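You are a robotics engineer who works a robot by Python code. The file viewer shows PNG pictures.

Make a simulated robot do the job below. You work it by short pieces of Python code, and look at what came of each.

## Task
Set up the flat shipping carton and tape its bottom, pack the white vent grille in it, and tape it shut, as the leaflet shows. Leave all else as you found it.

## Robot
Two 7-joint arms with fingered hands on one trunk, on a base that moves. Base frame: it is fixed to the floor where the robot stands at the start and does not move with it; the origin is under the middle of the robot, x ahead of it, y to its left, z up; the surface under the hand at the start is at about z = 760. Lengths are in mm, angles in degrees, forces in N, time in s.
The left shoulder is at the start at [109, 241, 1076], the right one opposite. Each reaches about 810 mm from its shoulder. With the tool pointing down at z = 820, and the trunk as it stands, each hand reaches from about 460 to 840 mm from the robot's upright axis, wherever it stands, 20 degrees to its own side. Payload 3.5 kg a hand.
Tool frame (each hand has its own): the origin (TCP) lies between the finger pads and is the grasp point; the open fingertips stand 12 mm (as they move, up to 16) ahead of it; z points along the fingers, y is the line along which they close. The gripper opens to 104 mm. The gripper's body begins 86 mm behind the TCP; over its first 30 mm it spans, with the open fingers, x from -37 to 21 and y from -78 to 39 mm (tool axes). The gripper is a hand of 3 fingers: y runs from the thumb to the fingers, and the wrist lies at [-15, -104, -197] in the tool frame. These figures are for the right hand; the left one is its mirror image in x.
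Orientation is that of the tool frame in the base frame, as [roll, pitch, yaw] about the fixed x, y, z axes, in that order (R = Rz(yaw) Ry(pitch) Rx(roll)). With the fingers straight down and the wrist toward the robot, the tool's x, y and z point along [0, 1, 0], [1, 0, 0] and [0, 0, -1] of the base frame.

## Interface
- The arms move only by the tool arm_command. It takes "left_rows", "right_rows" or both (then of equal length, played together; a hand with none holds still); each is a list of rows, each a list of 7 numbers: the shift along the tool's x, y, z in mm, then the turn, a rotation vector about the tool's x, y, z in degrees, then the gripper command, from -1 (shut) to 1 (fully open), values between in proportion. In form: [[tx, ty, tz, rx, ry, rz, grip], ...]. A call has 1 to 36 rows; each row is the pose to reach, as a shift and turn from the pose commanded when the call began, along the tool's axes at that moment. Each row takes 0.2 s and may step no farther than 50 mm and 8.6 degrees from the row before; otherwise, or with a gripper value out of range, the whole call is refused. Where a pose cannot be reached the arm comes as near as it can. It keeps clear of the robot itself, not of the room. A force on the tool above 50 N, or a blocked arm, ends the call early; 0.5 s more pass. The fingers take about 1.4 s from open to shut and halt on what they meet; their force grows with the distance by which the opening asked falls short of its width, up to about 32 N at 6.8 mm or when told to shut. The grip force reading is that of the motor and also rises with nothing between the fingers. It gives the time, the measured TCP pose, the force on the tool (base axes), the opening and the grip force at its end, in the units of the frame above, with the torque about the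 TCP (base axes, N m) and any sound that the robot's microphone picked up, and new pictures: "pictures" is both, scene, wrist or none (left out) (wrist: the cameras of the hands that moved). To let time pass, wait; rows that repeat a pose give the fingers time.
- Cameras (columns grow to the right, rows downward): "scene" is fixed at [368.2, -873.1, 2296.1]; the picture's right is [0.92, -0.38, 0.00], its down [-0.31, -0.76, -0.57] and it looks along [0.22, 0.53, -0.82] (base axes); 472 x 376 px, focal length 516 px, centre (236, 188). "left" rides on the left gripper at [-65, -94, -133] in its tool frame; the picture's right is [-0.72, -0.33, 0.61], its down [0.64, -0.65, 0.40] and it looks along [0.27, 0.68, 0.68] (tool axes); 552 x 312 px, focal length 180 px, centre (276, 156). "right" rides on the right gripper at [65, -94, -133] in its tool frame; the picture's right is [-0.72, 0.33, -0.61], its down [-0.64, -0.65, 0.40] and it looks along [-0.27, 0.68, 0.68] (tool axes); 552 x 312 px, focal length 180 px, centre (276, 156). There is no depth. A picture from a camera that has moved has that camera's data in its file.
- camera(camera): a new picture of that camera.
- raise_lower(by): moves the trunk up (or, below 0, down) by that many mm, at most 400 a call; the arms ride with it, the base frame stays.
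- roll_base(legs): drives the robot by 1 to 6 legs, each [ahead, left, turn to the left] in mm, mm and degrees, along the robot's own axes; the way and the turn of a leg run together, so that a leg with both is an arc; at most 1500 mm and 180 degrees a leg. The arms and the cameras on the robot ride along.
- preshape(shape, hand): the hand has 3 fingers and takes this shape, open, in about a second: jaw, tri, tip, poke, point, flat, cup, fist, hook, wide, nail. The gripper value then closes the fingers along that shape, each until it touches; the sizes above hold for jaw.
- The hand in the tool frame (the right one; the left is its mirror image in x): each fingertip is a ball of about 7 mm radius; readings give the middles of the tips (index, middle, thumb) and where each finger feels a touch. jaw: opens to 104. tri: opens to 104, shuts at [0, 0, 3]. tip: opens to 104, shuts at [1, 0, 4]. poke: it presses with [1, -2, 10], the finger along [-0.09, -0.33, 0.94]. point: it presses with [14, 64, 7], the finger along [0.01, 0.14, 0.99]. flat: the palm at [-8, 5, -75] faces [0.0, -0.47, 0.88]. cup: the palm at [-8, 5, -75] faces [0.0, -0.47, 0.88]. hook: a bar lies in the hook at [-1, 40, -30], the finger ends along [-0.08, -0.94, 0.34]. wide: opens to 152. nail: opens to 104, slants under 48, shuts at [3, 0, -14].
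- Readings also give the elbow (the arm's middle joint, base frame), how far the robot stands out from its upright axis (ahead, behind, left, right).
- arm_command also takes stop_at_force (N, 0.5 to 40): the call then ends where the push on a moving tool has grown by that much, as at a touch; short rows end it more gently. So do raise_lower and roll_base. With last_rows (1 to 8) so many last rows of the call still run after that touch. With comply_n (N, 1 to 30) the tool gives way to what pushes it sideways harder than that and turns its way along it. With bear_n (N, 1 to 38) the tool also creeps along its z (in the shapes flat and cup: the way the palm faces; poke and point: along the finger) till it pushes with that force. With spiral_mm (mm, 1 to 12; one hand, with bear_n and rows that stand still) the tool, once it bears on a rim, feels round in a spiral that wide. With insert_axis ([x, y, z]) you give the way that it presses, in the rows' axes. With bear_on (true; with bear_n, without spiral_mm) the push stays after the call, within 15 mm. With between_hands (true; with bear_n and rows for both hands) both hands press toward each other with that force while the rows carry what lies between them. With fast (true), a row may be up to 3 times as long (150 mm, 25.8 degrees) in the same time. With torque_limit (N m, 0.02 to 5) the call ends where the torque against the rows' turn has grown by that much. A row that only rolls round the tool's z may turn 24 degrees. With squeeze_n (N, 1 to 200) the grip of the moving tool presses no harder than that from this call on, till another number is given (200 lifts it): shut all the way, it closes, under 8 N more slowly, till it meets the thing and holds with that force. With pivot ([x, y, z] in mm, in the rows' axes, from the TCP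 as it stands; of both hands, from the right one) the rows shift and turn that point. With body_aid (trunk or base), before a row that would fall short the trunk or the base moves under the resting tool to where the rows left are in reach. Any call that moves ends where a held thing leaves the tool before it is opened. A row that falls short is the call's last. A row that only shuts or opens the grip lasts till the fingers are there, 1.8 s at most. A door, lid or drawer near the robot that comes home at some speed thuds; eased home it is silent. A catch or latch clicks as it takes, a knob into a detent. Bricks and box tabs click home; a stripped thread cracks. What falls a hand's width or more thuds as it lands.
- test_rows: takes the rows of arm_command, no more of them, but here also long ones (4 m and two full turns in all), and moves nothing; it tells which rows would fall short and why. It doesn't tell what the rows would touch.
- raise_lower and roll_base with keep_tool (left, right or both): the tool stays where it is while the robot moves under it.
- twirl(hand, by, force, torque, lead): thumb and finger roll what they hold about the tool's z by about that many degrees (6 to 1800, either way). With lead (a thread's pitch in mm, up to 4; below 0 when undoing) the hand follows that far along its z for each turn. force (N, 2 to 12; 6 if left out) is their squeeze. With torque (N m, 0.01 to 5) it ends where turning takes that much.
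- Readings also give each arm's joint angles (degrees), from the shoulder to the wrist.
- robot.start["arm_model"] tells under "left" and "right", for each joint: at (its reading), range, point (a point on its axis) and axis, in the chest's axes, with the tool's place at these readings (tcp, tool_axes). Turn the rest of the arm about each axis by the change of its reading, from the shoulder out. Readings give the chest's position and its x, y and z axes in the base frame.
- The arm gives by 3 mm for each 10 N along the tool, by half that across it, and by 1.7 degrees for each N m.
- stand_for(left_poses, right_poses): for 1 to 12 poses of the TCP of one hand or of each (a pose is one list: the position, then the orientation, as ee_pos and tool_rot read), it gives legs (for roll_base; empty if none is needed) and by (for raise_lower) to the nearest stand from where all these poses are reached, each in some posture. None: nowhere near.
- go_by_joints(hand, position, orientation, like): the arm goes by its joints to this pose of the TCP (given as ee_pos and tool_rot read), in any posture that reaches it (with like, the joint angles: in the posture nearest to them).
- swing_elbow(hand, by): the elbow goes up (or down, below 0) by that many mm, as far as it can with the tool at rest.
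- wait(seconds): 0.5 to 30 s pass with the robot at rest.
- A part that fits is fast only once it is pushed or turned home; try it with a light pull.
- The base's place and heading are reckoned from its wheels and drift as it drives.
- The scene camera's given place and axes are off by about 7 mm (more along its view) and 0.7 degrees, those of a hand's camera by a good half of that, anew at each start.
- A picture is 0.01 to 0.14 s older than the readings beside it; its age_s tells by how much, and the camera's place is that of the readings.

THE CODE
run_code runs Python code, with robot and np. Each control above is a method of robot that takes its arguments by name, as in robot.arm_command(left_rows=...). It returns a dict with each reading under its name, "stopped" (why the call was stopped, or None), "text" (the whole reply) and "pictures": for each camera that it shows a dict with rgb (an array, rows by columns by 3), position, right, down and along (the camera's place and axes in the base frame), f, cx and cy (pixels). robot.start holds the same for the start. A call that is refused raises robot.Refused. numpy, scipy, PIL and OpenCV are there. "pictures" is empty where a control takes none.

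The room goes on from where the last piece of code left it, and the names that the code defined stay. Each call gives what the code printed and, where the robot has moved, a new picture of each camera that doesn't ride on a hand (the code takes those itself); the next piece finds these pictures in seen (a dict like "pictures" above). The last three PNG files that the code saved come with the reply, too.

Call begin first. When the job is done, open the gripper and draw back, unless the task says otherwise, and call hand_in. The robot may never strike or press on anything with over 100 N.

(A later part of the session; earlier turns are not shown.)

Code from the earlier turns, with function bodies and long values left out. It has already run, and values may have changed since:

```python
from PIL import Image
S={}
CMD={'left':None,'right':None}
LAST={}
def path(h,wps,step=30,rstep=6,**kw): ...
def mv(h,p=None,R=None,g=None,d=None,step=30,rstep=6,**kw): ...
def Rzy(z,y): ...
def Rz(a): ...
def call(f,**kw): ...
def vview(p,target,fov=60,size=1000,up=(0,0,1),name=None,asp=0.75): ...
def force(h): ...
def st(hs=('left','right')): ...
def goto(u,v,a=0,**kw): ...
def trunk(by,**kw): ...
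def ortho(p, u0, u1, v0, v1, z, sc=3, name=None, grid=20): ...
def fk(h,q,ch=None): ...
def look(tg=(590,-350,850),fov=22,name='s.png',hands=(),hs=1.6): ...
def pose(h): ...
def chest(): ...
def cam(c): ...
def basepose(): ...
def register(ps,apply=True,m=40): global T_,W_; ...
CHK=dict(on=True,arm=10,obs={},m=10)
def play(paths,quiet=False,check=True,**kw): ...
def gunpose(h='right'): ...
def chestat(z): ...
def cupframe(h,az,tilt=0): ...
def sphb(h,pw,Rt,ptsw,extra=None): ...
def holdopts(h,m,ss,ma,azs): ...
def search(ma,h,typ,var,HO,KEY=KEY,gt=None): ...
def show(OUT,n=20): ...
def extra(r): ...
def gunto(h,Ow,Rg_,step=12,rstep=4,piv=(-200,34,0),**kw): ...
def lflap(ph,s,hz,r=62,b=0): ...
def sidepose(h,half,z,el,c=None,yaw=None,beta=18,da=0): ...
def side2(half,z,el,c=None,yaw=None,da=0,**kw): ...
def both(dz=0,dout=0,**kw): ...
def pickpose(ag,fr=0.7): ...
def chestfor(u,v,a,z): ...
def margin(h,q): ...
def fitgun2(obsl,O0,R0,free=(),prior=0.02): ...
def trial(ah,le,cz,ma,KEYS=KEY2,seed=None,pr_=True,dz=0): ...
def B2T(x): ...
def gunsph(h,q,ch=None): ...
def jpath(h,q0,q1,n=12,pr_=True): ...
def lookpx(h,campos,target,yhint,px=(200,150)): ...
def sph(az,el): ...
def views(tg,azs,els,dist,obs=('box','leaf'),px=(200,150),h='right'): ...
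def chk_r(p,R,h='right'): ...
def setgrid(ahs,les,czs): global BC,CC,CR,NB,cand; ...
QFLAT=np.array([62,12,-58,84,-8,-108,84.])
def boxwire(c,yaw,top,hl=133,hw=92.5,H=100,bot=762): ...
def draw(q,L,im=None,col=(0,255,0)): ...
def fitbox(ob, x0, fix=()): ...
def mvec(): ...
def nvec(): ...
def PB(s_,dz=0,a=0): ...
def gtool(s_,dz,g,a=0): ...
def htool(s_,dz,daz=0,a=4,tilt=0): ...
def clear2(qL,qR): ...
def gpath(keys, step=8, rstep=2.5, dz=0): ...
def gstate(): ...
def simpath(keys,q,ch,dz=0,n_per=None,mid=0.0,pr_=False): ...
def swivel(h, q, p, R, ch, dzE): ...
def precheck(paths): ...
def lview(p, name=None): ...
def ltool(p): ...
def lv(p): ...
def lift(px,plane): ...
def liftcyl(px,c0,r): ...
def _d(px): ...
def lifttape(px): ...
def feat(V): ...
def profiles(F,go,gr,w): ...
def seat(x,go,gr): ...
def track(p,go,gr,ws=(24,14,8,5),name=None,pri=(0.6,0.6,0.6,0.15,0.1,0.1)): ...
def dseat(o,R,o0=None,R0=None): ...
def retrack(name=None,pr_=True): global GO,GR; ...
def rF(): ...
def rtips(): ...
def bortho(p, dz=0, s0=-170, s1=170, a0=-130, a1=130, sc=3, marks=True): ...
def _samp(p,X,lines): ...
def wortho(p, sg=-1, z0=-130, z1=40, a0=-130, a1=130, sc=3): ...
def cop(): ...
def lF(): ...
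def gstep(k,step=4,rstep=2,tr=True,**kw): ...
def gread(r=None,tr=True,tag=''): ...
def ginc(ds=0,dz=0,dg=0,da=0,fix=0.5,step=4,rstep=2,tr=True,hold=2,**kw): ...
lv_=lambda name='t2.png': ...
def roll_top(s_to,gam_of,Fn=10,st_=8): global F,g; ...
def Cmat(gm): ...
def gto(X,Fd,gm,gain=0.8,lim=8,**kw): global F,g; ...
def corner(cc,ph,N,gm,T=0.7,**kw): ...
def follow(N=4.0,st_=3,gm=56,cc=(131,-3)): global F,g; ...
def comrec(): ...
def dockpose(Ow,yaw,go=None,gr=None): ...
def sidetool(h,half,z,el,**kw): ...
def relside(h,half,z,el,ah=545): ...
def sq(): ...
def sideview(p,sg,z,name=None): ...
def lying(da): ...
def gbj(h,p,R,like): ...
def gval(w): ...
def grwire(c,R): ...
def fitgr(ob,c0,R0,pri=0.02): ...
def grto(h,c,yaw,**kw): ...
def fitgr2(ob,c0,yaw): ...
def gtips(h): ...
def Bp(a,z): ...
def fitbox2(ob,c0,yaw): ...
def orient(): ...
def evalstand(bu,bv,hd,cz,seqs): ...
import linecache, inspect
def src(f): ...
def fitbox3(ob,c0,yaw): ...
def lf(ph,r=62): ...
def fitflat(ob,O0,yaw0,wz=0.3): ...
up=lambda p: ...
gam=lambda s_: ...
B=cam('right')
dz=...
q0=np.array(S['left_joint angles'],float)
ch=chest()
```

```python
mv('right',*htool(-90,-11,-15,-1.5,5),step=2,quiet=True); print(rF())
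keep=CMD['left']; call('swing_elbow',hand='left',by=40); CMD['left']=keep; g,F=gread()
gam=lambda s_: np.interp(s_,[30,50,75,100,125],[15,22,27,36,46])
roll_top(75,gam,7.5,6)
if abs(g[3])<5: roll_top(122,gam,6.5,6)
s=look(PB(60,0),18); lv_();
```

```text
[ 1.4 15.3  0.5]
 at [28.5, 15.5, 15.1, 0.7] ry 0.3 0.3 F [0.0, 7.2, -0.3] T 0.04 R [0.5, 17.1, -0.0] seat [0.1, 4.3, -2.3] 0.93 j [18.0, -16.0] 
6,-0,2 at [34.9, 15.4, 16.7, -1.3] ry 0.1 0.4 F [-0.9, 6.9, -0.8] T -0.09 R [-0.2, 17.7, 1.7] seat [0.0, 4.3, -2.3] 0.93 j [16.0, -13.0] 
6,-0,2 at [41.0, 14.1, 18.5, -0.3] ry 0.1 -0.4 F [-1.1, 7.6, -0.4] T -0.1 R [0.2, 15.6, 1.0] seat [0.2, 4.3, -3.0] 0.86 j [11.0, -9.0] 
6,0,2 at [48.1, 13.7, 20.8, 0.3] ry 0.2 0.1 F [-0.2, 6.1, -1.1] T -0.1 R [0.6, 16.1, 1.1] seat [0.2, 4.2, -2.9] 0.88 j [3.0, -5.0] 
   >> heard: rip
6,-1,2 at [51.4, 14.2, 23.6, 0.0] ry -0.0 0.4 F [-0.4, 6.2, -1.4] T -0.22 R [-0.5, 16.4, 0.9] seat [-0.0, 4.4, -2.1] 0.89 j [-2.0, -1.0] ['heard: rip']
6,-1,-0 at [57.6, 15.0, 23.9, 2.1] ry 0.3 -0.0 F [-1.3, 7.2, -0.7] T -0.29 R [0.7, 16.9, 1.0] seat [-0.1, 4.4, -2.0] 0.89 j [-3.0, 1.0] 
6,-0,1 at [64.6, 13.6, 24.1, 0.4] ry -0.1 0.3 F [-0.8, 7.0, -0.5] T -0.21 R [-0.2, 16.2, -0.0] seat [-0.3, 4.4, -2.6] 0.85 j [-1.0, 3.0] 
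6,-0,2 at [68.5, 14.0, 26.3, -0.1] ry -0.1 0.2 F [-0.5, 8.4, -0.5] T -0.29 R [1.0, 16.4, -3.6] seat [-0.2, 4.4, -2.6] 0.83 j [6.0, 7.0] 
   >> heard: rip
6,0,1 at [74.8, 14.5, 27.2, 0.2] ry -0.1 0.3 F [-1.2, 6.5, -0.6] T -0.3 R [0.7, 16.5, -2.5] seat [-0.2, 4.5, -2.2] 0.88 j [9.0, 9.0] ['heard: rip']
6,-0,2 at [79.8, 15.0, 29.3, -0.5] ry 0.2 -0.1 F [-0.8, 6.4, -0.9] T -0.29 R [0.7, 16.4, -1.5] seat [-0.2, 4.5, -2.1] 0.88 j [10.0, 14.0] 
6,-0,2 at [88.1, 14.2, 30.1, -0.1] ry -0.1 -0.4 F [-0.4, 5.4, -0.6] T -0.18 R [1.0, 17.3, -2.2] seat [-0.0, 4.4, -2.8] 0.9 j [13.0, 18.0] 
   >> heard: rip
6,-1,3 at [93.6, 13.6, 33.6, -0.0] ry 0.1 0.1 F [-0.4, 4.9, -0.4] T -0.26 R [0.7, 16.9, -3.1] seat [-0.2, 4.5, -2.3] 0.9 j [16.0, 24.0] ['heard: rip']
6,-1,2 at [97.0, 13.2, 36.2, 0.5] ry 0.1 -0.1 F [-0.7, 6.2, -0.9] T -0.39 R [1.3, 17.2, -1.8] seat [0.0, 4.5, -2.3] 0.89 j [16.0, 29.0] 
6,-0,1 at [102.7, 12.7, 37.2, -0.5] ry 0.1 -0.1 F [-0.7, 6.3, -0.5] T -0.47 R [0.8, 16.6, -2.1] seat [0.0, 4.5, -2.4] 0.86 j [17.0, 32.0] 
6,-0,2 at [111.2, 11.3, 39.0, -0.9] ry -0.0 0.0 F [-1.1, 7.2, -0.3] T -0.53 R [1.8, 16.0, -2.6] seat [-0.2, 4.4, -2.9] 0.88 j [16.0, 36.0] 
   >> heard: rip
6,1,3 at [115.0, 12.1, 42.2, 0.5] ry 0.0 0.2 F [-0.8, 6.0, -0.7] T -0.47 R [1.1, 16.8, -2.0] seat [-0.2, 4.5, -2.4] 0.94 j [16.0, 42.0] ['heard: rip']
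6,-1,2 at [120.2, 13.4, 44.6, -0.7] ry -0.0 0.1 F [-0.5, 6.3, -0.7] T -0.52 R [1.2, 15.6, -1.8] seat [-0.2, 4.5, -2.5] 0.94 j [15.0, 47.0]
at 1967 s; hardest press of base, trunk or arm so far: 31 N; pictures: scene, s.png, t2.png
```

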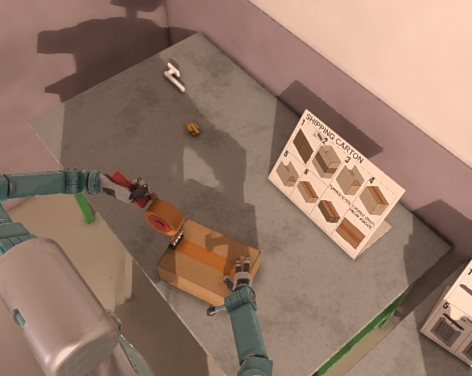

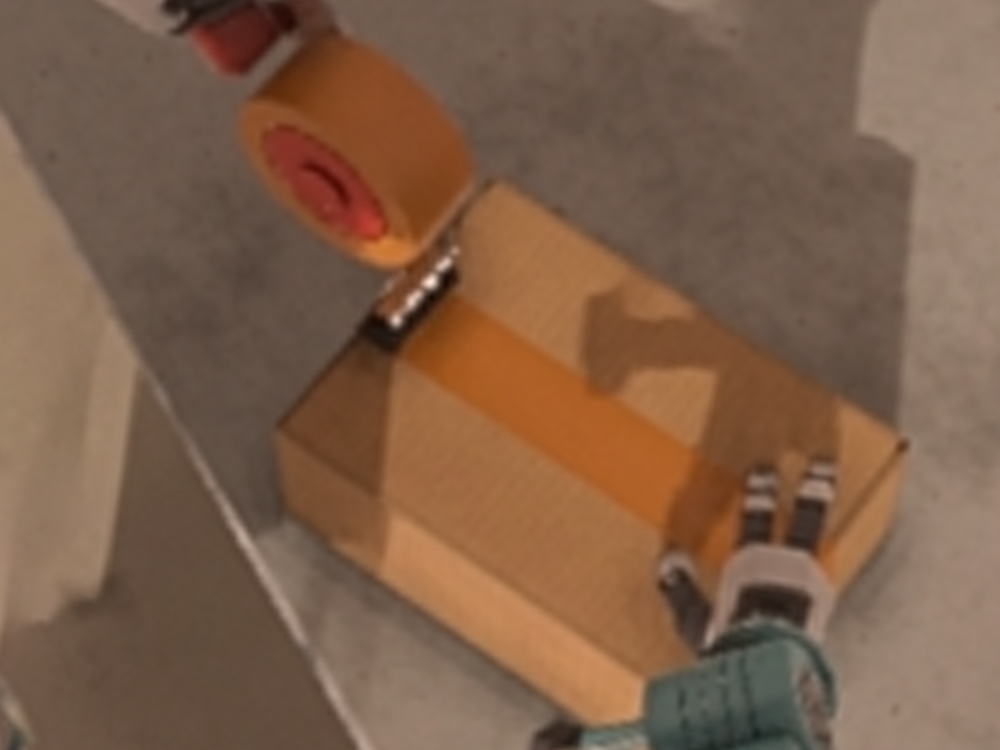

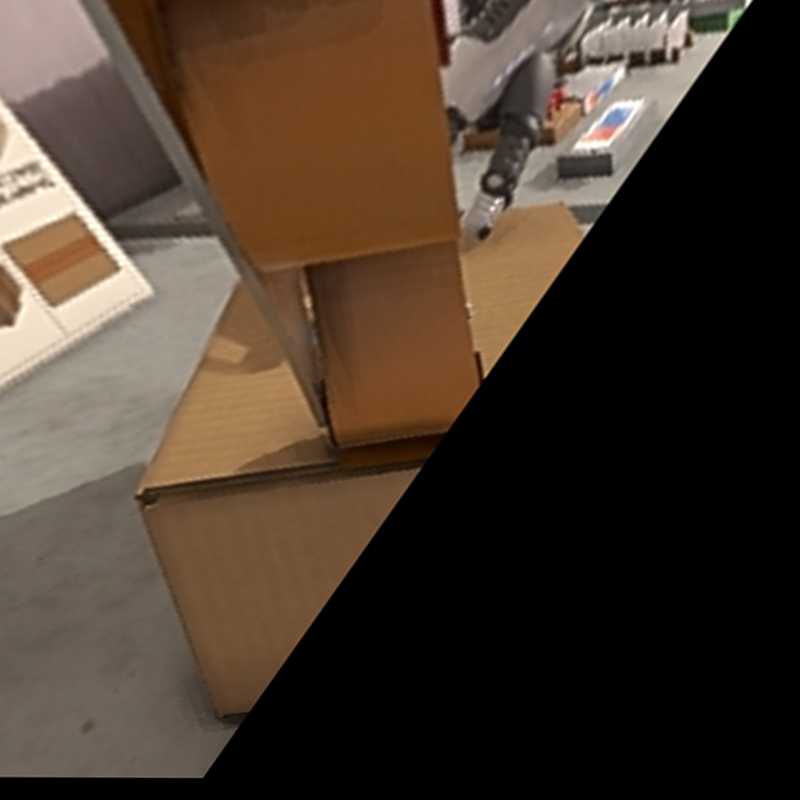

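```python
roll_top(127,gam,6.0,5)
for ph,N,gm in((0,4.5,48),(10,4,50),(25,3.5,52),(40,3.5,54),(55,3.5,55),(70,3.5,56),(85,4,56)):
    corner((130,-1),ph,N,gm)
    if g[1]<-3: break
for i in range(12):
    if g[1]<-8: break
    follow()
lv_();
```

```text
5,0,1 at [125.6, 13.0, 45.6, -0.4] ry -0.2 -0.3 F [-0.5, 5.1, -0.8] T -0.46 R [0.1, 16.1, -1.9] seat [0.1, 4.5, -2.5] 0.9 j [15.0, 50.0] 
3,-1,2 at [130.5, 11.4, 47.8, 0.4] ry -0.0 -0.1 F [-0.0, 7.2, -0.7] T -0.47 R [0.8, 16.5, -1.1] seat [0.0, 4.4, -3.0] 0.89 j [14.0, 54.0] 
-2,3,2 at [131.1, 10.8, 49.4, 3.1] ry 0.5 -0.1 F [0.0, 3.5, -0.3] T -0.13 R [1.3, 16.7, -1.8] seat [0.1, 4.3, -3.1] 0.9 j [14.0, 57.0] 
2,0,3 at [132.8, 12.3, 51.8, 0.3] ry 0.4 0.1 F [-0.3, 3.1, -0.9] T -0.15 R [1.1, 16.3, -1.3] seat [0.1, 4.5, -3.1] 0.84 j [13.0, 61.0] 
1,-1,2 at [134.5, 11.0, 54.4, -0.4] ry 0.0 0.3 F [0.3, 4.2, -0.3] T -0.24 R [0.9, 16.9, -1.9] seat [-0.2, 4.6, -2.9] 0.85 j [12.0, 65.0] 
-0,1,1 at [132.9, 11.5, 54.8, 0.5] ry -0.1 0.1 F [-0.1, 2.9, -0.4] T -0.15 R [-0.4, 16.2, -2.3] seat [0.1, 4.5, -3.0] 0.9 j [12.0, 66.0] 
2,-2,1 at [137.4, 8.6, 55.3, 0.1] ry -0.2 0.1 F [0.5, 4.6, -0.5] T -0.26 R [0.0, 16.6, -2.4] seat [-0.1, 4.4, -3.8] 0.88 j [12.0, 68.0] 
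-5,2,1 at [132.3, 10.6, 56.2, -0.4] ry -0.1 0.1 F [-0.0, 2.4, -1.0] T -0.12 R [1.1, 15.7, -3.5] seat [-0.1, 4.4, -3.1] 0.84 j [12.0, 68.0] 
3,-2,-0 at [132.4, 11.8, 56.6, 0.6] ry 0.1 0.0 F [0.1, 3.4, -0.2] T -0.21 R [1.3, 15.6, -2.3] seat [0.0, 4.5, -3.0] 0.88 j [11.0, 69.0] 
3,-1,-0 at [137.1, 9.6, 56.0, 1.0] ry 0.0 0.4 F [-0.1, 4.9, -0.2] T -0.26 R [1.4, 16.3, -3.3] seat [-0.4, 4.6, -3.4] 0.9 j [11.0, 69.0] 
3,-1,0 at [139.3, 7.9, 56.2, -0.0] ry 0.0 0.1 F [1.1, 6.2, -0.3] T -0.38 R [0.8, 16.3, -2.0] seat [-0.1, 4.5, -3.4] 0.89 j [11.0, 70.0] 
3,-1,-0 at [142.7, 6.7, 56.8, 0.4] ry -0.1 0.1 F [2.8, 4.9, -0.2] T -0.01 R [0.5, 16.5, -3.1] seat [-0.3, 4.8, -2.0] 0.91 j [11.0, 71.0] 
2,-2,-0 at [144.2, 6.0, 56.5, 0.2] ry -0.1 0.0 F [2.0, 4.9, 0.0] T 0.01 R [1.6, 16.3, -1.8] seat [-0.3, 4.8, -2.0] 0.93 j [10.0, 70.0] 
2,-2,-0 at [144.5, 6.3, 56.5, -0.8] ry -0.2 -0.1 F [2.7, 6.8, -0.2] T -0.08 R [0.0, 16.1, -2.6] seat [-0.3, 4.9, -1.9] 0.93 j [10.0, 71.0] 
2,-2,-0 at [150.6, -4.3, 54.1, 2.3] ry 0.1 0.4 F [-0.3, -0.1, -0.7] T 0.26 R [-0.1, 16.5, -0.9] seat [-0.7, 4.6, -3.0] 0.9 j [10.0, 70.0] 
-3,-3,1 at [151.9, -8.4, 54.7, -1.4] ry 0.2 -0.5 F [0.9, 0.2, -0.7] T 0.44 R [0.4, 16.4, -3.9] seat [-0.5, 4.5, -3.4] 0.89 j [9.0, 72.0]
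at 1985 s; hardest press of base, trunk or arm so far: 31 N; pictures: scene, t2.png
```

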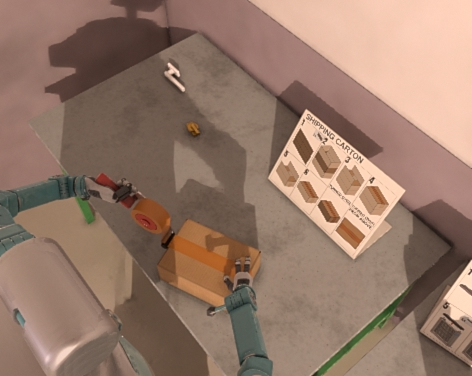

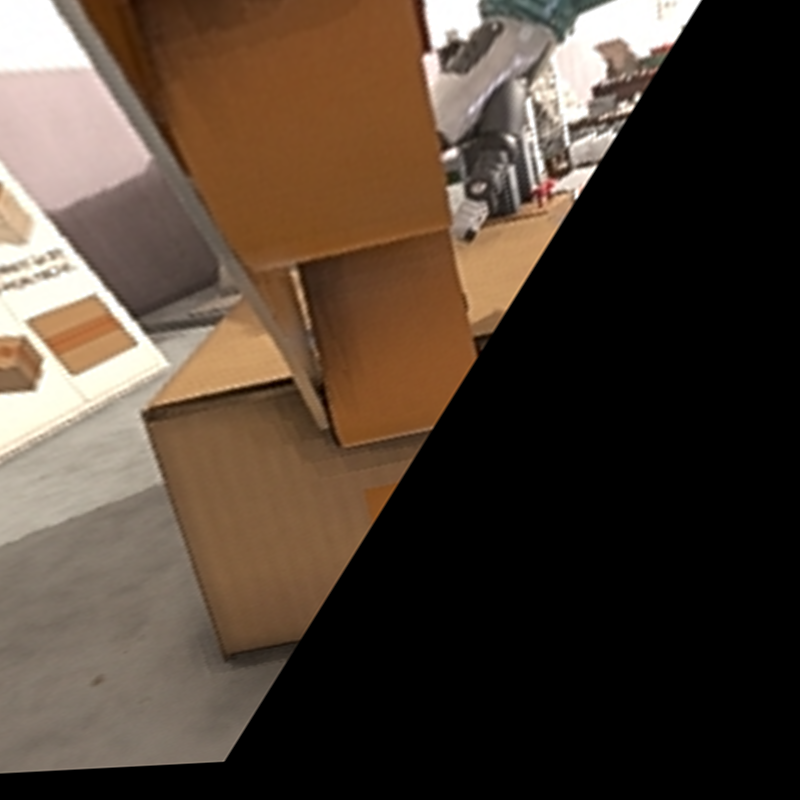

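```python
for i in range(4):
    g,F=ginc(-np.clip((5-F[0])*0.9,-3,3),np.clip((5-F[0])*0.8,-3,3)*0.8,0.3)
    if F[0]>4.0: break
for i in range(16):
    if g[1]<-53: break
    e=np.clip((5-F[0])*0.7,-2.5,2.5); g,F=ginc(-e,-min(5,g[1]+56)+0.8*e,np.clip(56-g[2],-2,2)*0.5)
    if 'snap' in LAST['r']['text']: print('SNAP'); break
s=look(PB(100,0),18); lv_();
```

```text
-3,2,0 at [151.7, -8.5, 53.9, -0.4] ry -0.0 -0.1 F [1.0, -0.0, -0.1] T 0.54 R [1.2, 16.9, -2.6] seat [-0.4, 4.5, -4.1] 0.93 j [9.0, 71.0] 
-3,2,0 at [151.3, -9.5, 53.4, -1.1] ry -0.1 -0.3 F [1.9, -0.5, -0.2] T 0.63 R [1.4, 17.0, -3.2] seat [-0.6, 4.4, -4.9] 0.89 j [9.0, 71.0] 
-3,2,0 at [151.2, -10.7, 52.7, 0.6] ry -0.3 0.0 F [2.6, 0.1, -0.4] T 0.71 R [0.6, 18.4, -3.2] seat [-0.8, 4.2, -5.6] 0.89 j [10.0, 70.0] 
-2,2,0 at [151.4, -10.9, 52.4, -1.4] ry -0.1 -0.1 F [3.0, -0.2, -0.2] T 0.81 R [-0.0, 16.8, -3.4] seat [-0.7, 4.2, -6.3] 0.86 j [10.0, 70.0] 
-1,-4,1 at [151.4, -15.0, 53.0, -2.1] ry -0.3 -0.2 F [3.1, 0.2, -0.4] T 0.79 R [0.6, 17.0, -2.7] seat [-0.9, 4.2, -6.4] 0.85 j [9.0, 72.0] 
-1,-4,1 at [150.9, -20.1, 53.6, -0.9] ry 0.1 0.0 F [3.1, 0.1, -0.4] T 0.84 R [1.6, 17.5, -3.3] seat [-0.9, 4.2, -7.0] 0.86 j [8.0, 75.0] 
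-1,-4,1 at [150.6, -26.0, 53.9, 1.4] ry 0.1 -0.1 F [3.5, 0.4, -0.3] T 0.88 R [-0.5, 14.4, -3.9] seat [-0.9, 4.1, -7.3] 0.89 j [7.0, 77.0] 
-1,-4,1 at [150.5, -31.2, 54.7, -1.5] ry -0.5 0.1 F [3.1, 0.3, -0.5] T 0.88 R [-0.4, 17.1, -1.9] seat [-1.1, 4.1, -7.6] 0.83 j [6.0, 79.0] 
-1,-4,1 at [150.4, -36.6, 54.8, -0.5] ry 0.2 -0.5 F [3.6, 0.2, -0.5] T 0.87 R [-0.3, 16.0, -3.7] seat [-0.7, 3.9, -8.1] 0.77 j [5.0, 81.0] 
   >> heard: rip
-1,-4,1 at [150.1, -42.4, 55.0, 0.3] ry -0.0 -0.1 F [3.6, 0.1, -0.8] T 0.86 R [0.2, 16.9, -3.0] seat [-0.9, 3.7, -8.7] 0.77 j [5.0, 82.0] ['heard: rip']
-1,-4,1 at [151.1, -47.6, 55.1, -2.1] ry -0.3 -0.2 F [3.6, 0.3, -0.4] T 0.9 R [1.1, 16.8, -1.8] seat [-1.2, 3.7, -9.0] 0.72 j [4.0, 85.0] 
   >> heard: snap, rip
-1,-4,0 at [150.1, -52.8, 55.3, -1.4] ry -0.3 -0.1 F [3.9, 0.2, -0.5] T 0.87 R [-0.5, 16.2, -1.1] seat [-0.9, 3.4, -9.3] 0.65 j [4.0, 86.0] ['heard: snap, rip']
SNAP
at 2000 s; hardest press of base, trunk or arm so far: 31 N; pictures: scene, s.png, t2.png
```

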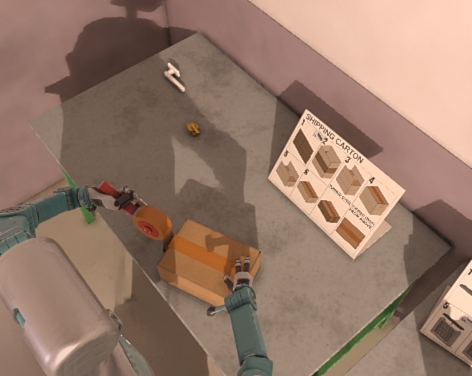

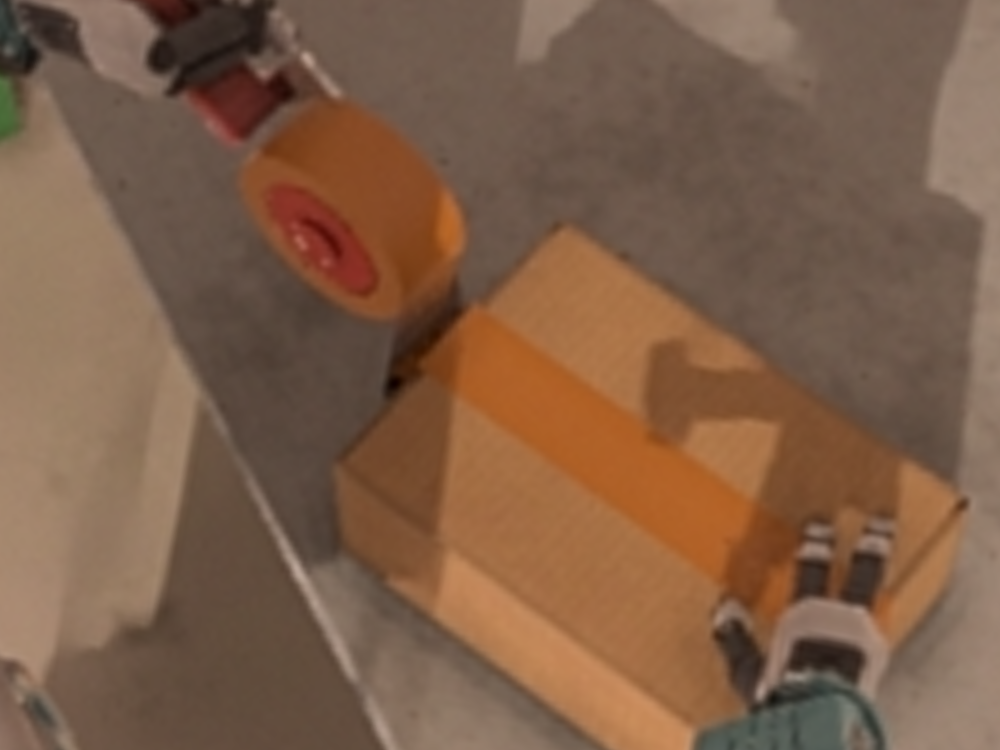

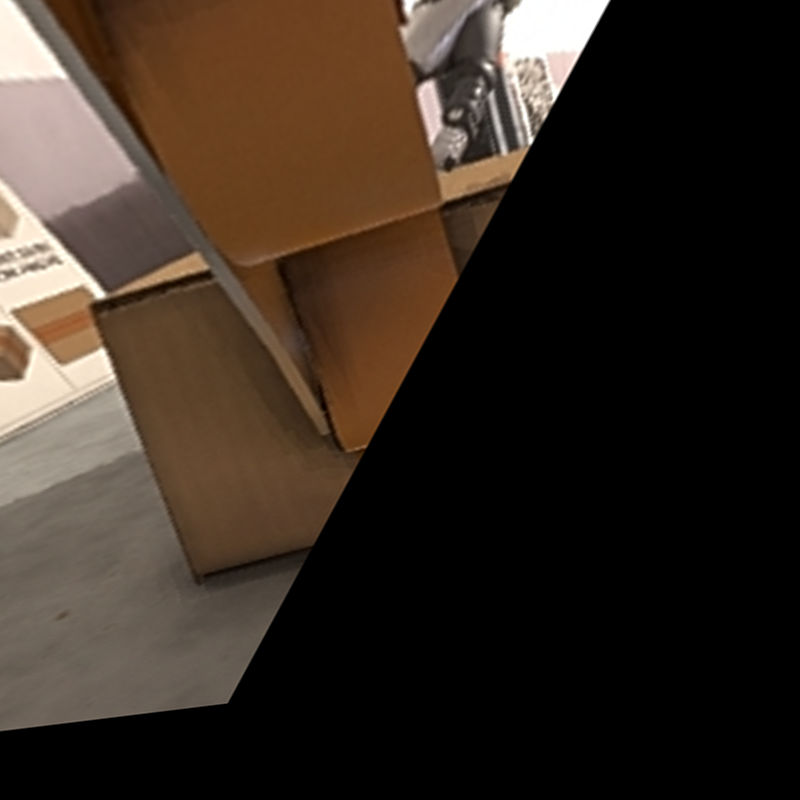

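```python
g,F=ginc(1.0,-2.5,0)
for i in range(10):
    e=np.clip((2.6-F[0])*0.8,-2.5,2.5); g,F=ginc(-e,0.6*e+np.clip((-56-g[1])*0.5,-2,2),-2.5)
    if 'snap' in LAST['r']['text']: print('SNAP'); break
    if g[2]<33: break
s=look(PB(100,0),18); lv_();
```

```text
1,-2,0 at [151.4, -54.8, 55.6, -0.9] ry -0.4 -0.1 F [3.4, 0.2, -0.3] T 0.87 R [0.5, 17.3, -0.1] seat [-1.0, 3.5, -9.3] 0.65 j [3.0, 87.0] 
1,-1,-2 at [150.2, -55.7, 53.1, 2.8] ry 0.2 0.4 F [2.0, -0.2, -0.3] T 0.78 R [0.3, 16.3, -1.0] seat [-1.2, 3.8, -9.2] 0.73 j [4.0, 82.0] 
-0,0,-2 at [152.0, -55.8, 50.2, -1.1] ry 0.2 -0.4 F [2.6, -0.0, -0.3] T 0.8 R [0.7, 16.9, -3.0] seat [-0.7, 3.6, -9.5] 0.68 j [4.0, 76.0] 
-0,-0,-2 at [150.2, -54.0, 48.3, -1.2] ry -0.0 -0.1 F [2.7, 0.1, -0.1] T 0.83 R [-0.2, 16.8, -2.0] seat [-1.2, 3.6, -9.4] 0.73 j [5.0, 71.0] 
0,-1,-2 at [150.4, -55.1, 45.7, 1.0] ry 0.0 0.1 F [2.2, -0.2, -0.2] T 0.77 R [-0.6, 16.0, -1.7] seat [-1.1, 3.7, -9.2] 0.69 j [5.0, 66.0] 
-0,-0,-2 at [149.9, -55.2, 43.1, -1.0] ry -0.1 0.1 F [2.1, 0.2, -0.1] T 0.7 R [0.2, 18.0, -1.1] seat [-1.0, 3.6, -9.3] 0.73 j [5.0, 61.0] 
   >> heard: snap
-0,-0,-2 at [150.8, -55.0, 40.6, 1.5] ry 0.4 -0.0 F [3.2, 1.0, -0.8] T 0.73 R [0.3, 16.9, -1.5] seat [-0.9, 3.8, -9.4] 0.78 j [5.0, 57.0] ['heard: snap']
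SNAP
at 2009 s; hardest press of base, trunk or arm so far: 31 N; pictures: scene, s.png, t2.png
```

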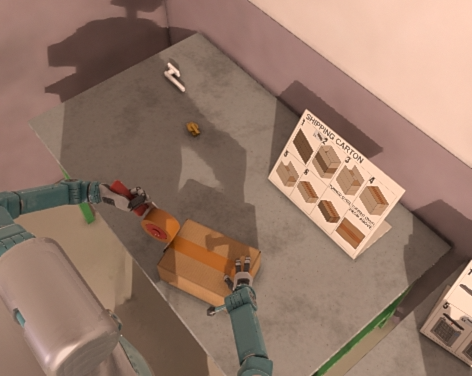

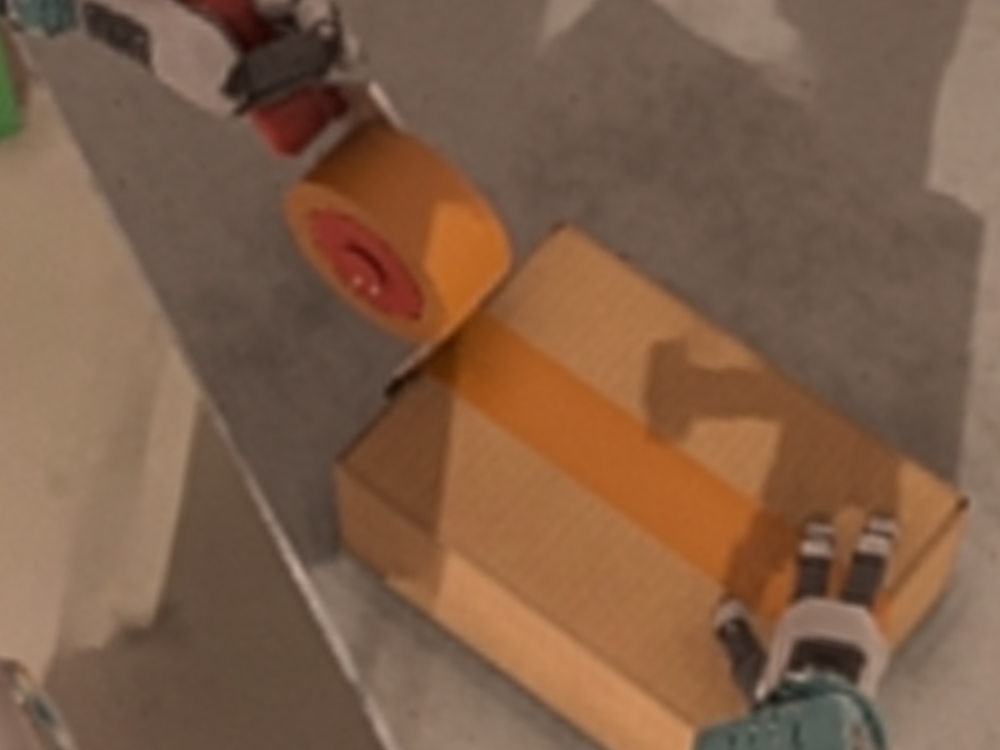

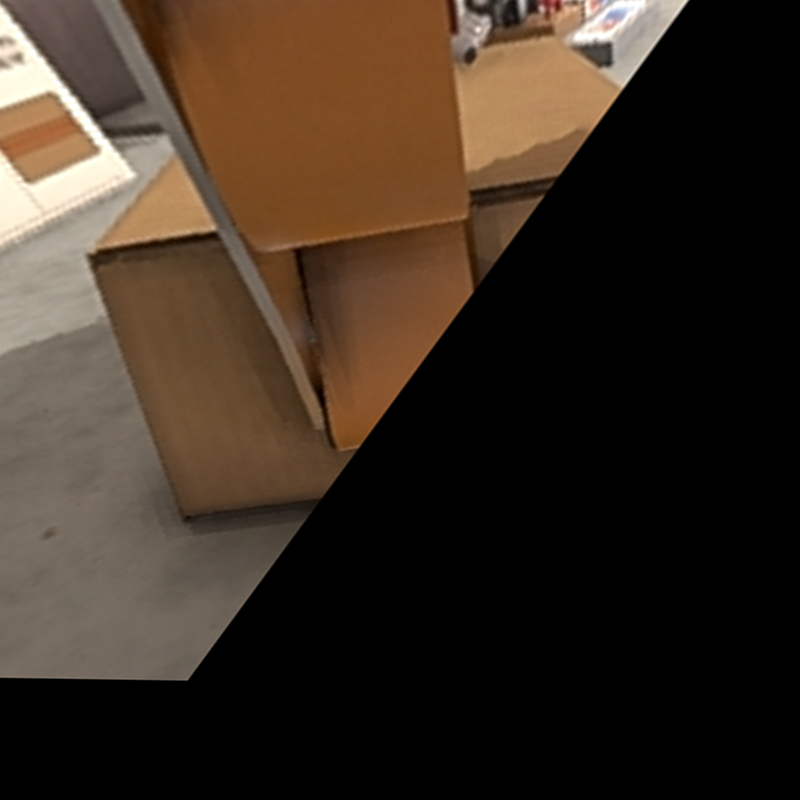

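```python
for i in range(5):
    g,F=ginc(6,-1.5 if i<2 else 0,0,fix=0)
for i in range(3):
    g,F=ginc(15,0,0,fix=0,step=8)
mv('left',d=-nvec()*75,quiet=True,stop_at_force=5); A=cam('left')
Image.fromarray(wortho(A,1)).save('t1.png'); vview(A,PB(133,-50),45,1000,name='t2.png');
```

```text
6,-2,0 at [151.2, -52.9, 42.2, 2.0] ry 0.1 0.6 F [0.5, 0.2, -0.5] T 0.4 R [-0.2, 17.1, -0.1] seat [-1.4, 3.9, -8.4] 0.84 j [5.0, 59.0] 
6,-2,0 at [154.3, -53.4, 42.9, 2.1] ry 0.2 0.7 F [-0.1, -0.2, 0.0] T 0.22 R [-0.5, 15.1, -0.6] seat [-1.3, 3.9, -8.0] 0.84 j [5.0, 60.0] 
6,0,0 at [158.5, -52.8, 42.9, 2.2] ry 0.2 1.0 F [0.3, -0.2, -0.0] T 0.19 R [0.6, 17.1, -2.2] seat [-1.5, 4.0, -8.0] 0.79 j [5.0, 61.0] 
6,0,0 at [167.3, -53.4, 42.8, 3.5] ry 0.3 0.8 F [-0.1, -0.0, -0.4] T 0.26 R [-0.9, 15.9, -1.6] seat [-1.4, 4.0, -8.0] 0.77 j [5.0, 62.0] 
6,0,0 at [172.3, -54.7, 42.8, 3.2] ry 0.3 0.8 F [-0.1, -0.5, -0.4] T 0.22 R [0.3, 16.6, -2.0] seat [-1.4, 4.0, -8.0] 0.84 j [5.0, 64.0] 
15,0,0 at [188.0, -53.5, 42.9, 3.4] ry 0.3 1.0 F [-0.3, -0.1, -0.6] T 0.25 R [0.4, 16.2, -2.2] seat [-1.4, 4.0, -7.9] 0.78 j [5.0, 66.0] 
15,0,0 at [203.2, -53.9, 42.9, 1.9] ry 0.3 0.7 F [0.1, 0.1, -0.4] T 0.24 R [0.1, 16.3, -1.3] seat [-1.2, 3.9, -8.0] 0.75 j [5.0, 69.0] 
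15,0,0 at [217.2, -55.0, 43.0, 3.7] ry 0.3 0.7 F [-0.3, -0.1, -0.3] T 0.22 R [0.1, 17.4, -1.2] seat [-1.2, 4.0, -7.9] 0.74 j [5.0, 73.0]
at 2022 s; hardest press of base, trunk or arm so far: 31 N; pictures: scene, t1.png, t2.png
```

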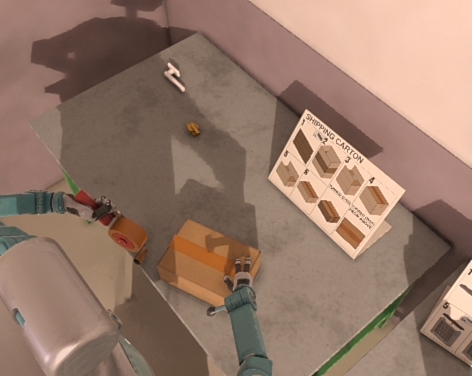

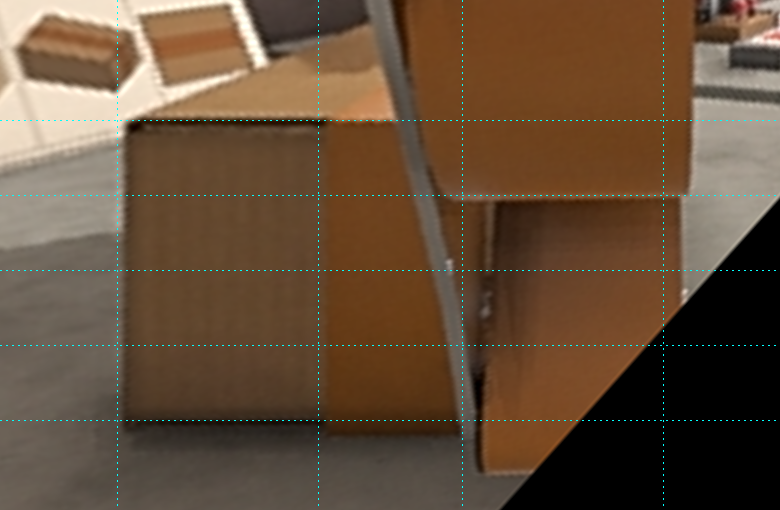

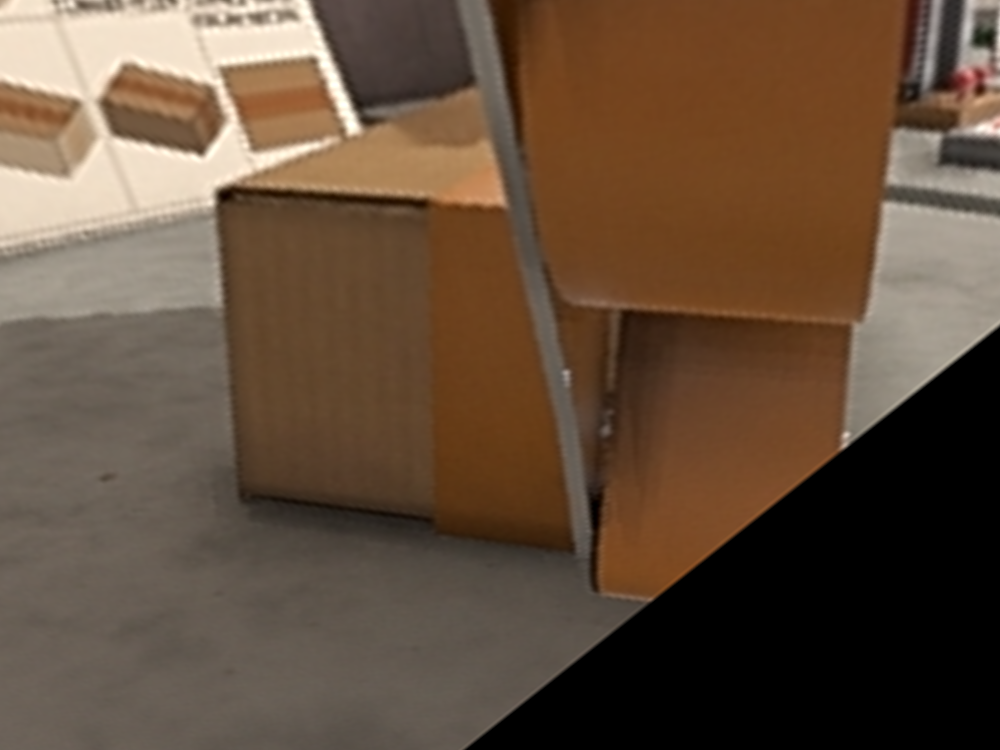

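```python
for dz in (-4,5,40): mv('right',*htool(-90,dz,-15,-1.5,5),step=5,quiet=True)
mv('right',*htool(-230,60,-15,-120,0),step=20,quiet=True); call('wait',seconds=2)
CHK['obs']['box']=([350,-520,762],[640,-185,875])
p,R=htool(-330,20,15,10,0); chk_r(p,R)
mv('right',p,R); B=cam('right'); Image.fromarray(wortho(B,-1)).save('t1.png'); vview(B,PB(-100,-40),70,1000,name='t2.png'); s=look(PB(0,-20),18)
```

```text
[ 658. -726.  865.] [  62.   10.  -79.   19.  122.  -50. -100.] 61 2 gun 463 fing (364.9981337163796, 'upper', 'upper') {'leaf': 244, 'lwall': 1489, 'bwall': 539, 'box': 83, 'table': 129}
Traceback (most recent call last):
  File "code3", line 49, in path
    return play({h:interp(p0,R0,G[h],wps,step,rstep)},**kw)
  File "code67", line 20, in play
    if check and CHK['on']: precheck(paths)
                            ~~~~~~~~^^^^^^^
  File "code149", line 3, in precheck
    _precheck0(paths)
    ~~~~~~~~~~^^^^^^^
  File "code86", line 10, in precheck
    if e1>8 or e2>4: raise Stop(f'{h} unreachable {e1:.0f} {e2:.0f} row {i}/{n} {q[h]}')
                     ^^^^^^^^^^^^^^^^^^^^^^^^^^^^^^^^^^^^^^^^^^^^^^^^^^^^^^^^^^^^^^^^^^^
Stop: right unreachable 22 1 row 5/7 [ 62.8  12.2 -82.1  23.8 120.7 -44.9 -92.5]
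at 2031 s; hardest press of base, trunk or arm so far: 31 N; pictures: scene
```

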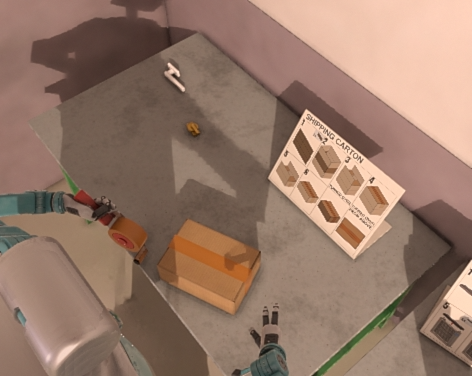

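```python
for k in [(-300,60,15,-40,0),(-290,50,25,-40,0),(-280,40,35,-30,0),(-300,70,30,-10,0)]:
    p,R=htool(*k); chk_r(p,R)
p,R=htool(-290,60,25,-40,0)
mv('right',p,R); B=cam('right'); Image.fromarray(wortho(B,-1)).save('t1.png'); vview(B,PB(-100,-40),60,1000,name='t2.png'); s=look(PB(0,-20),18)
```

```text
[ 600. -719.  905.] [ 67.  20. -90.  38. 122. -45. -87.] 0 0 gun 468 fing (364.9981337163796, 'upper', 'upper') {'leaf': 244, 'lwall': 1496, 'bwall': 539, 'box': 101, 'table': 161}
[ 609. -706.  895.] [  66.   12.  -85.   24.  124.  -55. -102.] 15 1 gun 446 fing (364.9981337163796, 'upper', 'upper') {'leaf': 267, 'lwall': 1477, 'bwall': 553, 'box': 82, 'table': 154}
[ 627. -686.  885.] [  66.   11.  -86.   25.  124.  -57. -108.] 44 3 gun 419 fing (364.9981337163796, 'upper', 'upper') {'leaf': 292, 'lwall': 1455, 'bwall': 553, 'box': 65, 'table': 152}
[ 647. -700.  915.] [  69.    9.  -84.   20.  124.  -61. -106.] 50 2 gun 436 fing (364.9981337163796, 'upper', 'upper') {'leaf': 272, 'lwall': 1465, 'bwall': 540, 'box': 92, 'table': 180}
Traceback (most recent call last):
  File "code3", line 49, in path
    return play({h:interp(p0,R0,G[h],wps,step,rstep)},**kw)
  File "code67", line 20, in play
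    if check and CHK['on']: precheck(paths)
                            ~~~~~~~~^^^^^^^
  File "code149", line 3, in precheck
    _precheck0(paths)
    ~~~~~~~~~~^^^^^^^
  File "code86", line 10, in precheck
    if e1>8 or e2>4: raise Stop(f'{h} unreachable {e1:.0f} {e2:.0f} row {i}/{n} {q[h]}')
                     ^^^^^^^^^^^^^^^^^^^^^^^^^^^^^^^^^^^^^^^^^^^^^^^^^^^^^^^^^^^^^^^^^^^
Stop: right unreachable 10 0 row 6/7 [  67.7    3.8  -83.2    6.8  126.1  -61.7 -109.8]
at 2031 s; hardest press of base, trunk or arm so far: 31 N; pictures: none, as the robot has not moved
```

```python
p,R=htool(-300,60,15,-40,0)
mv('right',p,R); B=cam('right'); Image.fromarray(wortho(B,-1)).save('t1.png'); vview(B,PB(-100,-40),60,1000,name='t2.png'); s=look(PB(0,-20),18)
```

```text
right p [ 599.7 -718.5  903.8] z [0.17, -0.01, -0.99] y [0.21, 0.98, 0.02] F [ 0.3  0.5 -0.8] T [0.01, -0.0, 0.05] w 56.2 gf 0.0 j [ 66  19 -85  37 118 -47 -87]
at 2032 s; hardest press of base, trunk or arm so far: 31 N; pictures: scene, t1.png, t2.png, s.png
```

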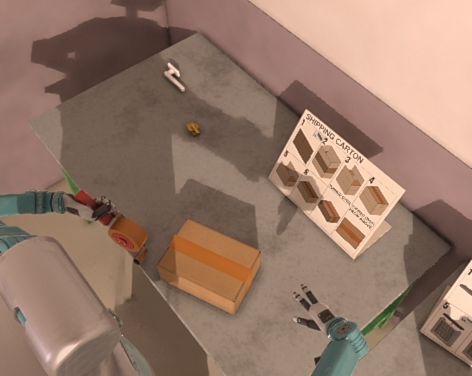

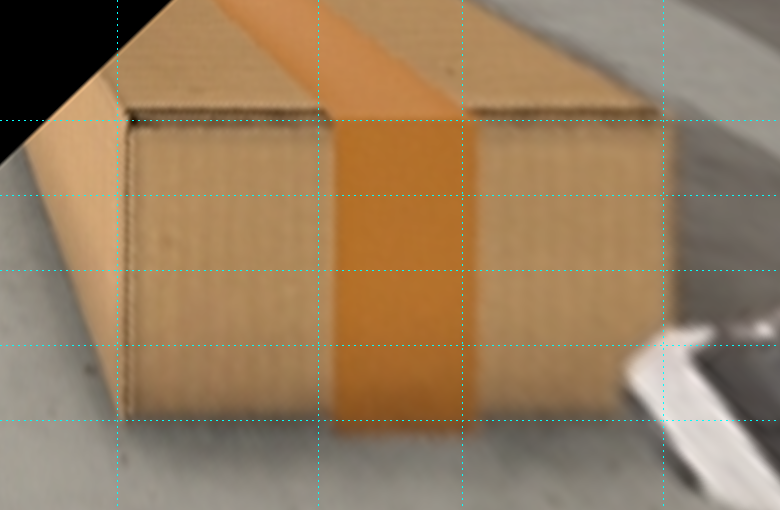

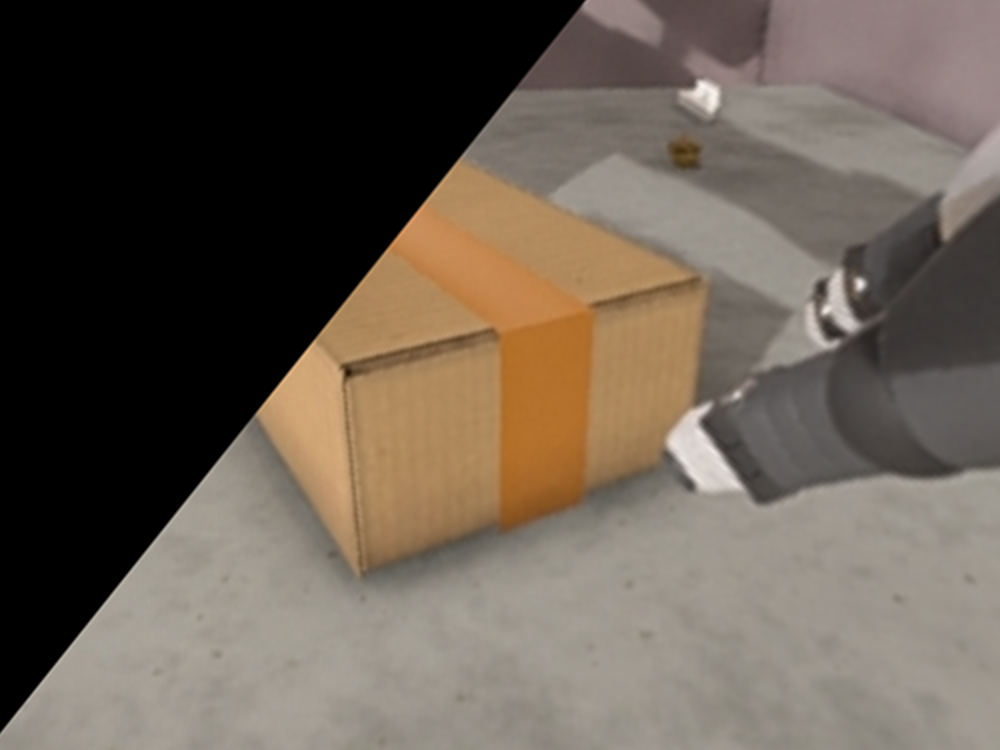

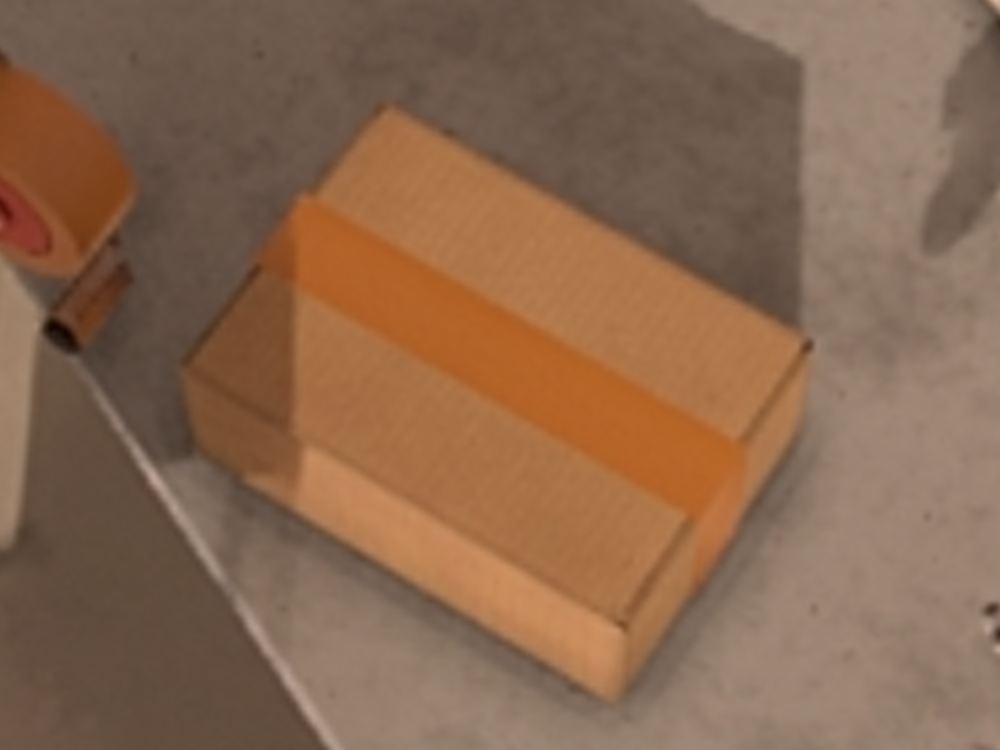

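```python
mv('right',d=[-80,0,130],quiet=True)
mv('left',d=[0,0,60],quiet=True); trunk(110)
retrack()
for k in [(180,12,38),(133,12,35),(90,12,28),(50,12,20),(0,12,10),(-40,12,5)]:
    play({'left':gpath([k],15,3,110)},quiet=True); print(k,np.round(S['left_joint angles']),np.round(S['left_elbow'])[2])
b=basepose(); Rt,c=cupframe('right',b[2]+10); mv('right',B2T([450,-280,1180]),Rt)
retrack()
JP=jpath('left',np.array(S['left_joint angles'],float),QFLAT,8)
```

```text
chest [  46.3 -562.2 1452.7] [-546.0, 208.0]
   seat [-11.3 -29.3 -14.8] [-1.6  4.3 -8. ] 0.78
(180, 12, 38) [-31.  60.  17.  87. -16.  53. -18.] 1316.0
(133, 12, 35) [-28.  61.  12.  97. -19.  40. -16.] 1315.0
(90, 12, 28) [-16.  70.  -5. 107. -24.  21.  -9.] 1340.0
(50, 12, 20) [ 41.  77. -66. 113. -43.   1.  17.] 1386.0
(0, 12, 10) [ 102.   55. -133.  113.  -17.  -18.   10.] 1466.0
(-40, 12, 5) [ 107.   40. -136.  108.   -2.  -23.    6.] 1492.0
  right p [ 462.3 -846.  1181.4] z [0.15, -0.1, -0.98] y [0.68, 0.74, 0.03] F [-0.3 -0.1  0.1] T [-0.02, 0.0, -0.01] w 56.2 gf 0.0 j [ 47  68 -51 114  72 -54 -11]
   seat [ -9.8 -26.2 -15.2] [-1.9  4.6 -7.4] 0.81
0.0 [ 585. -406. 1199.] roller [ 512. -390.  989.] other 276 own 56 trunk 345 zmin 962
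0.12 [ 615. -435. 1231.] roller [ 557. -472. 1019.] other 218 own 56 trunk 379 zmin 992
0.25 [ 637. -458. 1262.] roller [ 599. -553. 1064.] other 176 own 56 trunk 402 zmin 1037
0.38 [ 651. -471. 1289.] roller [ 640. -620. 1123.] other 160 own 56 trunk 410 zmin 1096
0.5 [ 660. -472. 1308.] roller [ 684. -662. 1192.] other 147 own 56 trunk 415 zmin 1165
0.62 [ 662. -463. 1315.] roller [ 729. -669. 1259.] other 186 own 56 trunk 417 zmin 1232
0.75 [ 659. -445. 1309.] roller [ 772. -637. 1311.] other 253 own 56 trunk 416 zmin 1284
0.88 [ 646. -422. 1289.] roller [ 807. -570. 1334.] other 315 own 54 trunk 409 zmin 1288
1.0 [ 623. -398. 1257.] roller [ 822. -478. 1319.] other 335 own 46 trunk 397 zmin 1257
at 2047 s; hardest press of base, trunk or arm so far: 31 N; pictures: scene
```

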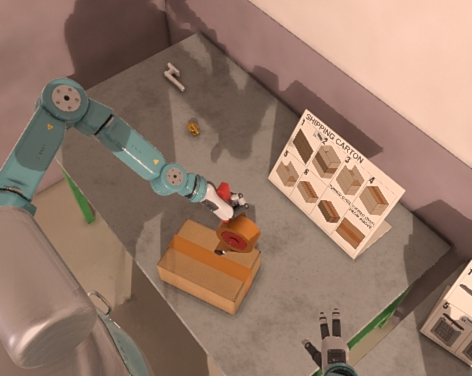

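```python
for i in range(1,9,2):
    path('left',JP[i:i+2],step=20,rstep=5,quiet=True); print(np.round(S['left_joint angles']),S['left_elbow'],force('left'))
retrack(); print(gunpose('left'))
ks=sorted([k for k in linecache.cache if k.startswith('code')],key=lambda k:int(k[4:]))
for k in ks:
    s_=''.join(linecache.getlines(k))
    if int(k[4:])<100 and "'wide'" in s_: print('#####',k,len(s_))
```

```text
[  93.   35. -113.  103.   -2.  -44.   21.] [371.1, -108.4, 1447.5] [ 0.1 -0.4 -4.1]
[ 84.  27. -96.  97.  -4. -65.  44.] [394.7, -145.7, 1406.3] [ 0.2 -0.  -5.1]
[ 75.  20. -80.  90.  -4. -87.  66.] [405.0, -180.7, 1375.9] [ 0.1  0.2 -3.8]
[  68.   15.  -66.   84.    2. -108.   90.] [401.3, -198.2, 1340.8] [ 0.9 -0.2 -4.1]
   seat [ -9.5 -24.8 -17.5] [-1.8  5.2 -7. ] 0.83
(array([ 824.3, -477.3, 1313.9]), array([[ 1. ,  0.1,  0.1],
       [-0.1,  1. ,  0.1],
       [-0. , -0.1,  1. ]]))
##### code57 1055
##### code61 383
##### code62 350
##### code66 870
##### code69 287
at 2056 s; hardest press of base, trunk or arm so far: 31 N; pictures: scene
```

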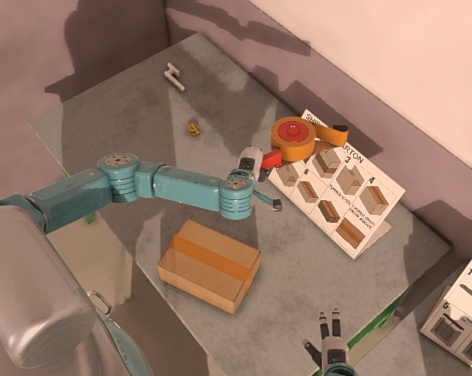

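```python
mv('right',d=[-30,0,130],quiet=True)
goto(-171,-514,-2); goto(-171,-514,25)
trunk(1200-chest()[0][2]); retrack(); st()
b=basepose(); mv('right',B2T([470,-170,1050]),Rz(20)@Rzy([0.15,0,-1],[1,0,0.15]),quiet=True)
B=cam('right'); register([B],m=80); B=cam('right'); register([B],m=40,apply=False); print(basepose())
Image.fromarray(ortho(B,240,700,-600,300,762,1.2,grid=50)).save('t1.png'); Image.fromarray(up(B)).save('t2.png')
```

```text
base [-176.8 -510.1   -2.1]
base [-174.8 -514.4   26.4]
chest [-104.9 -503.6 1199.7] [-295.0, 460.0]
   seat [ -9.8 -24.4 -17.7] [-0.7  4.9 -6.9] 0.81
  left p [ 289.   -91.9 1009.1] z [0.18, 0.34, -0.92] y [0.26, 0.89, 0.38] F [-0.1  0.8 -3.8] T [-0.14, 0.38, -0.02] w 0.0 gf 0.0 j [  52    2  -37   96  -32 -110   62]
  right p [ 335.6 -582.2 1065.8] z [0.17, -0.02, -0.98] y [0.25, 0.97, 0.03] F [-0.1 -0.3  0.2] T [0.0, 0.0, 0.0] w 56.2 gf 0.1 j [ 51  76 -24 130  87 -73  -4]
register n [21] shift [6.33, -1.7, -0.93] sd [1.65, 6.92, 0.34] med px 0.11
register n [20] shift [-0.12, -1.17, 0.06] sd [1.37, 5.83, 0.29] med px 0.08
[-168.5 -515.9   25.5]
at 2068 s; hardest press of base, trunk or arm so far: 31 N; pictures: scene, t1.png, t2.png
```

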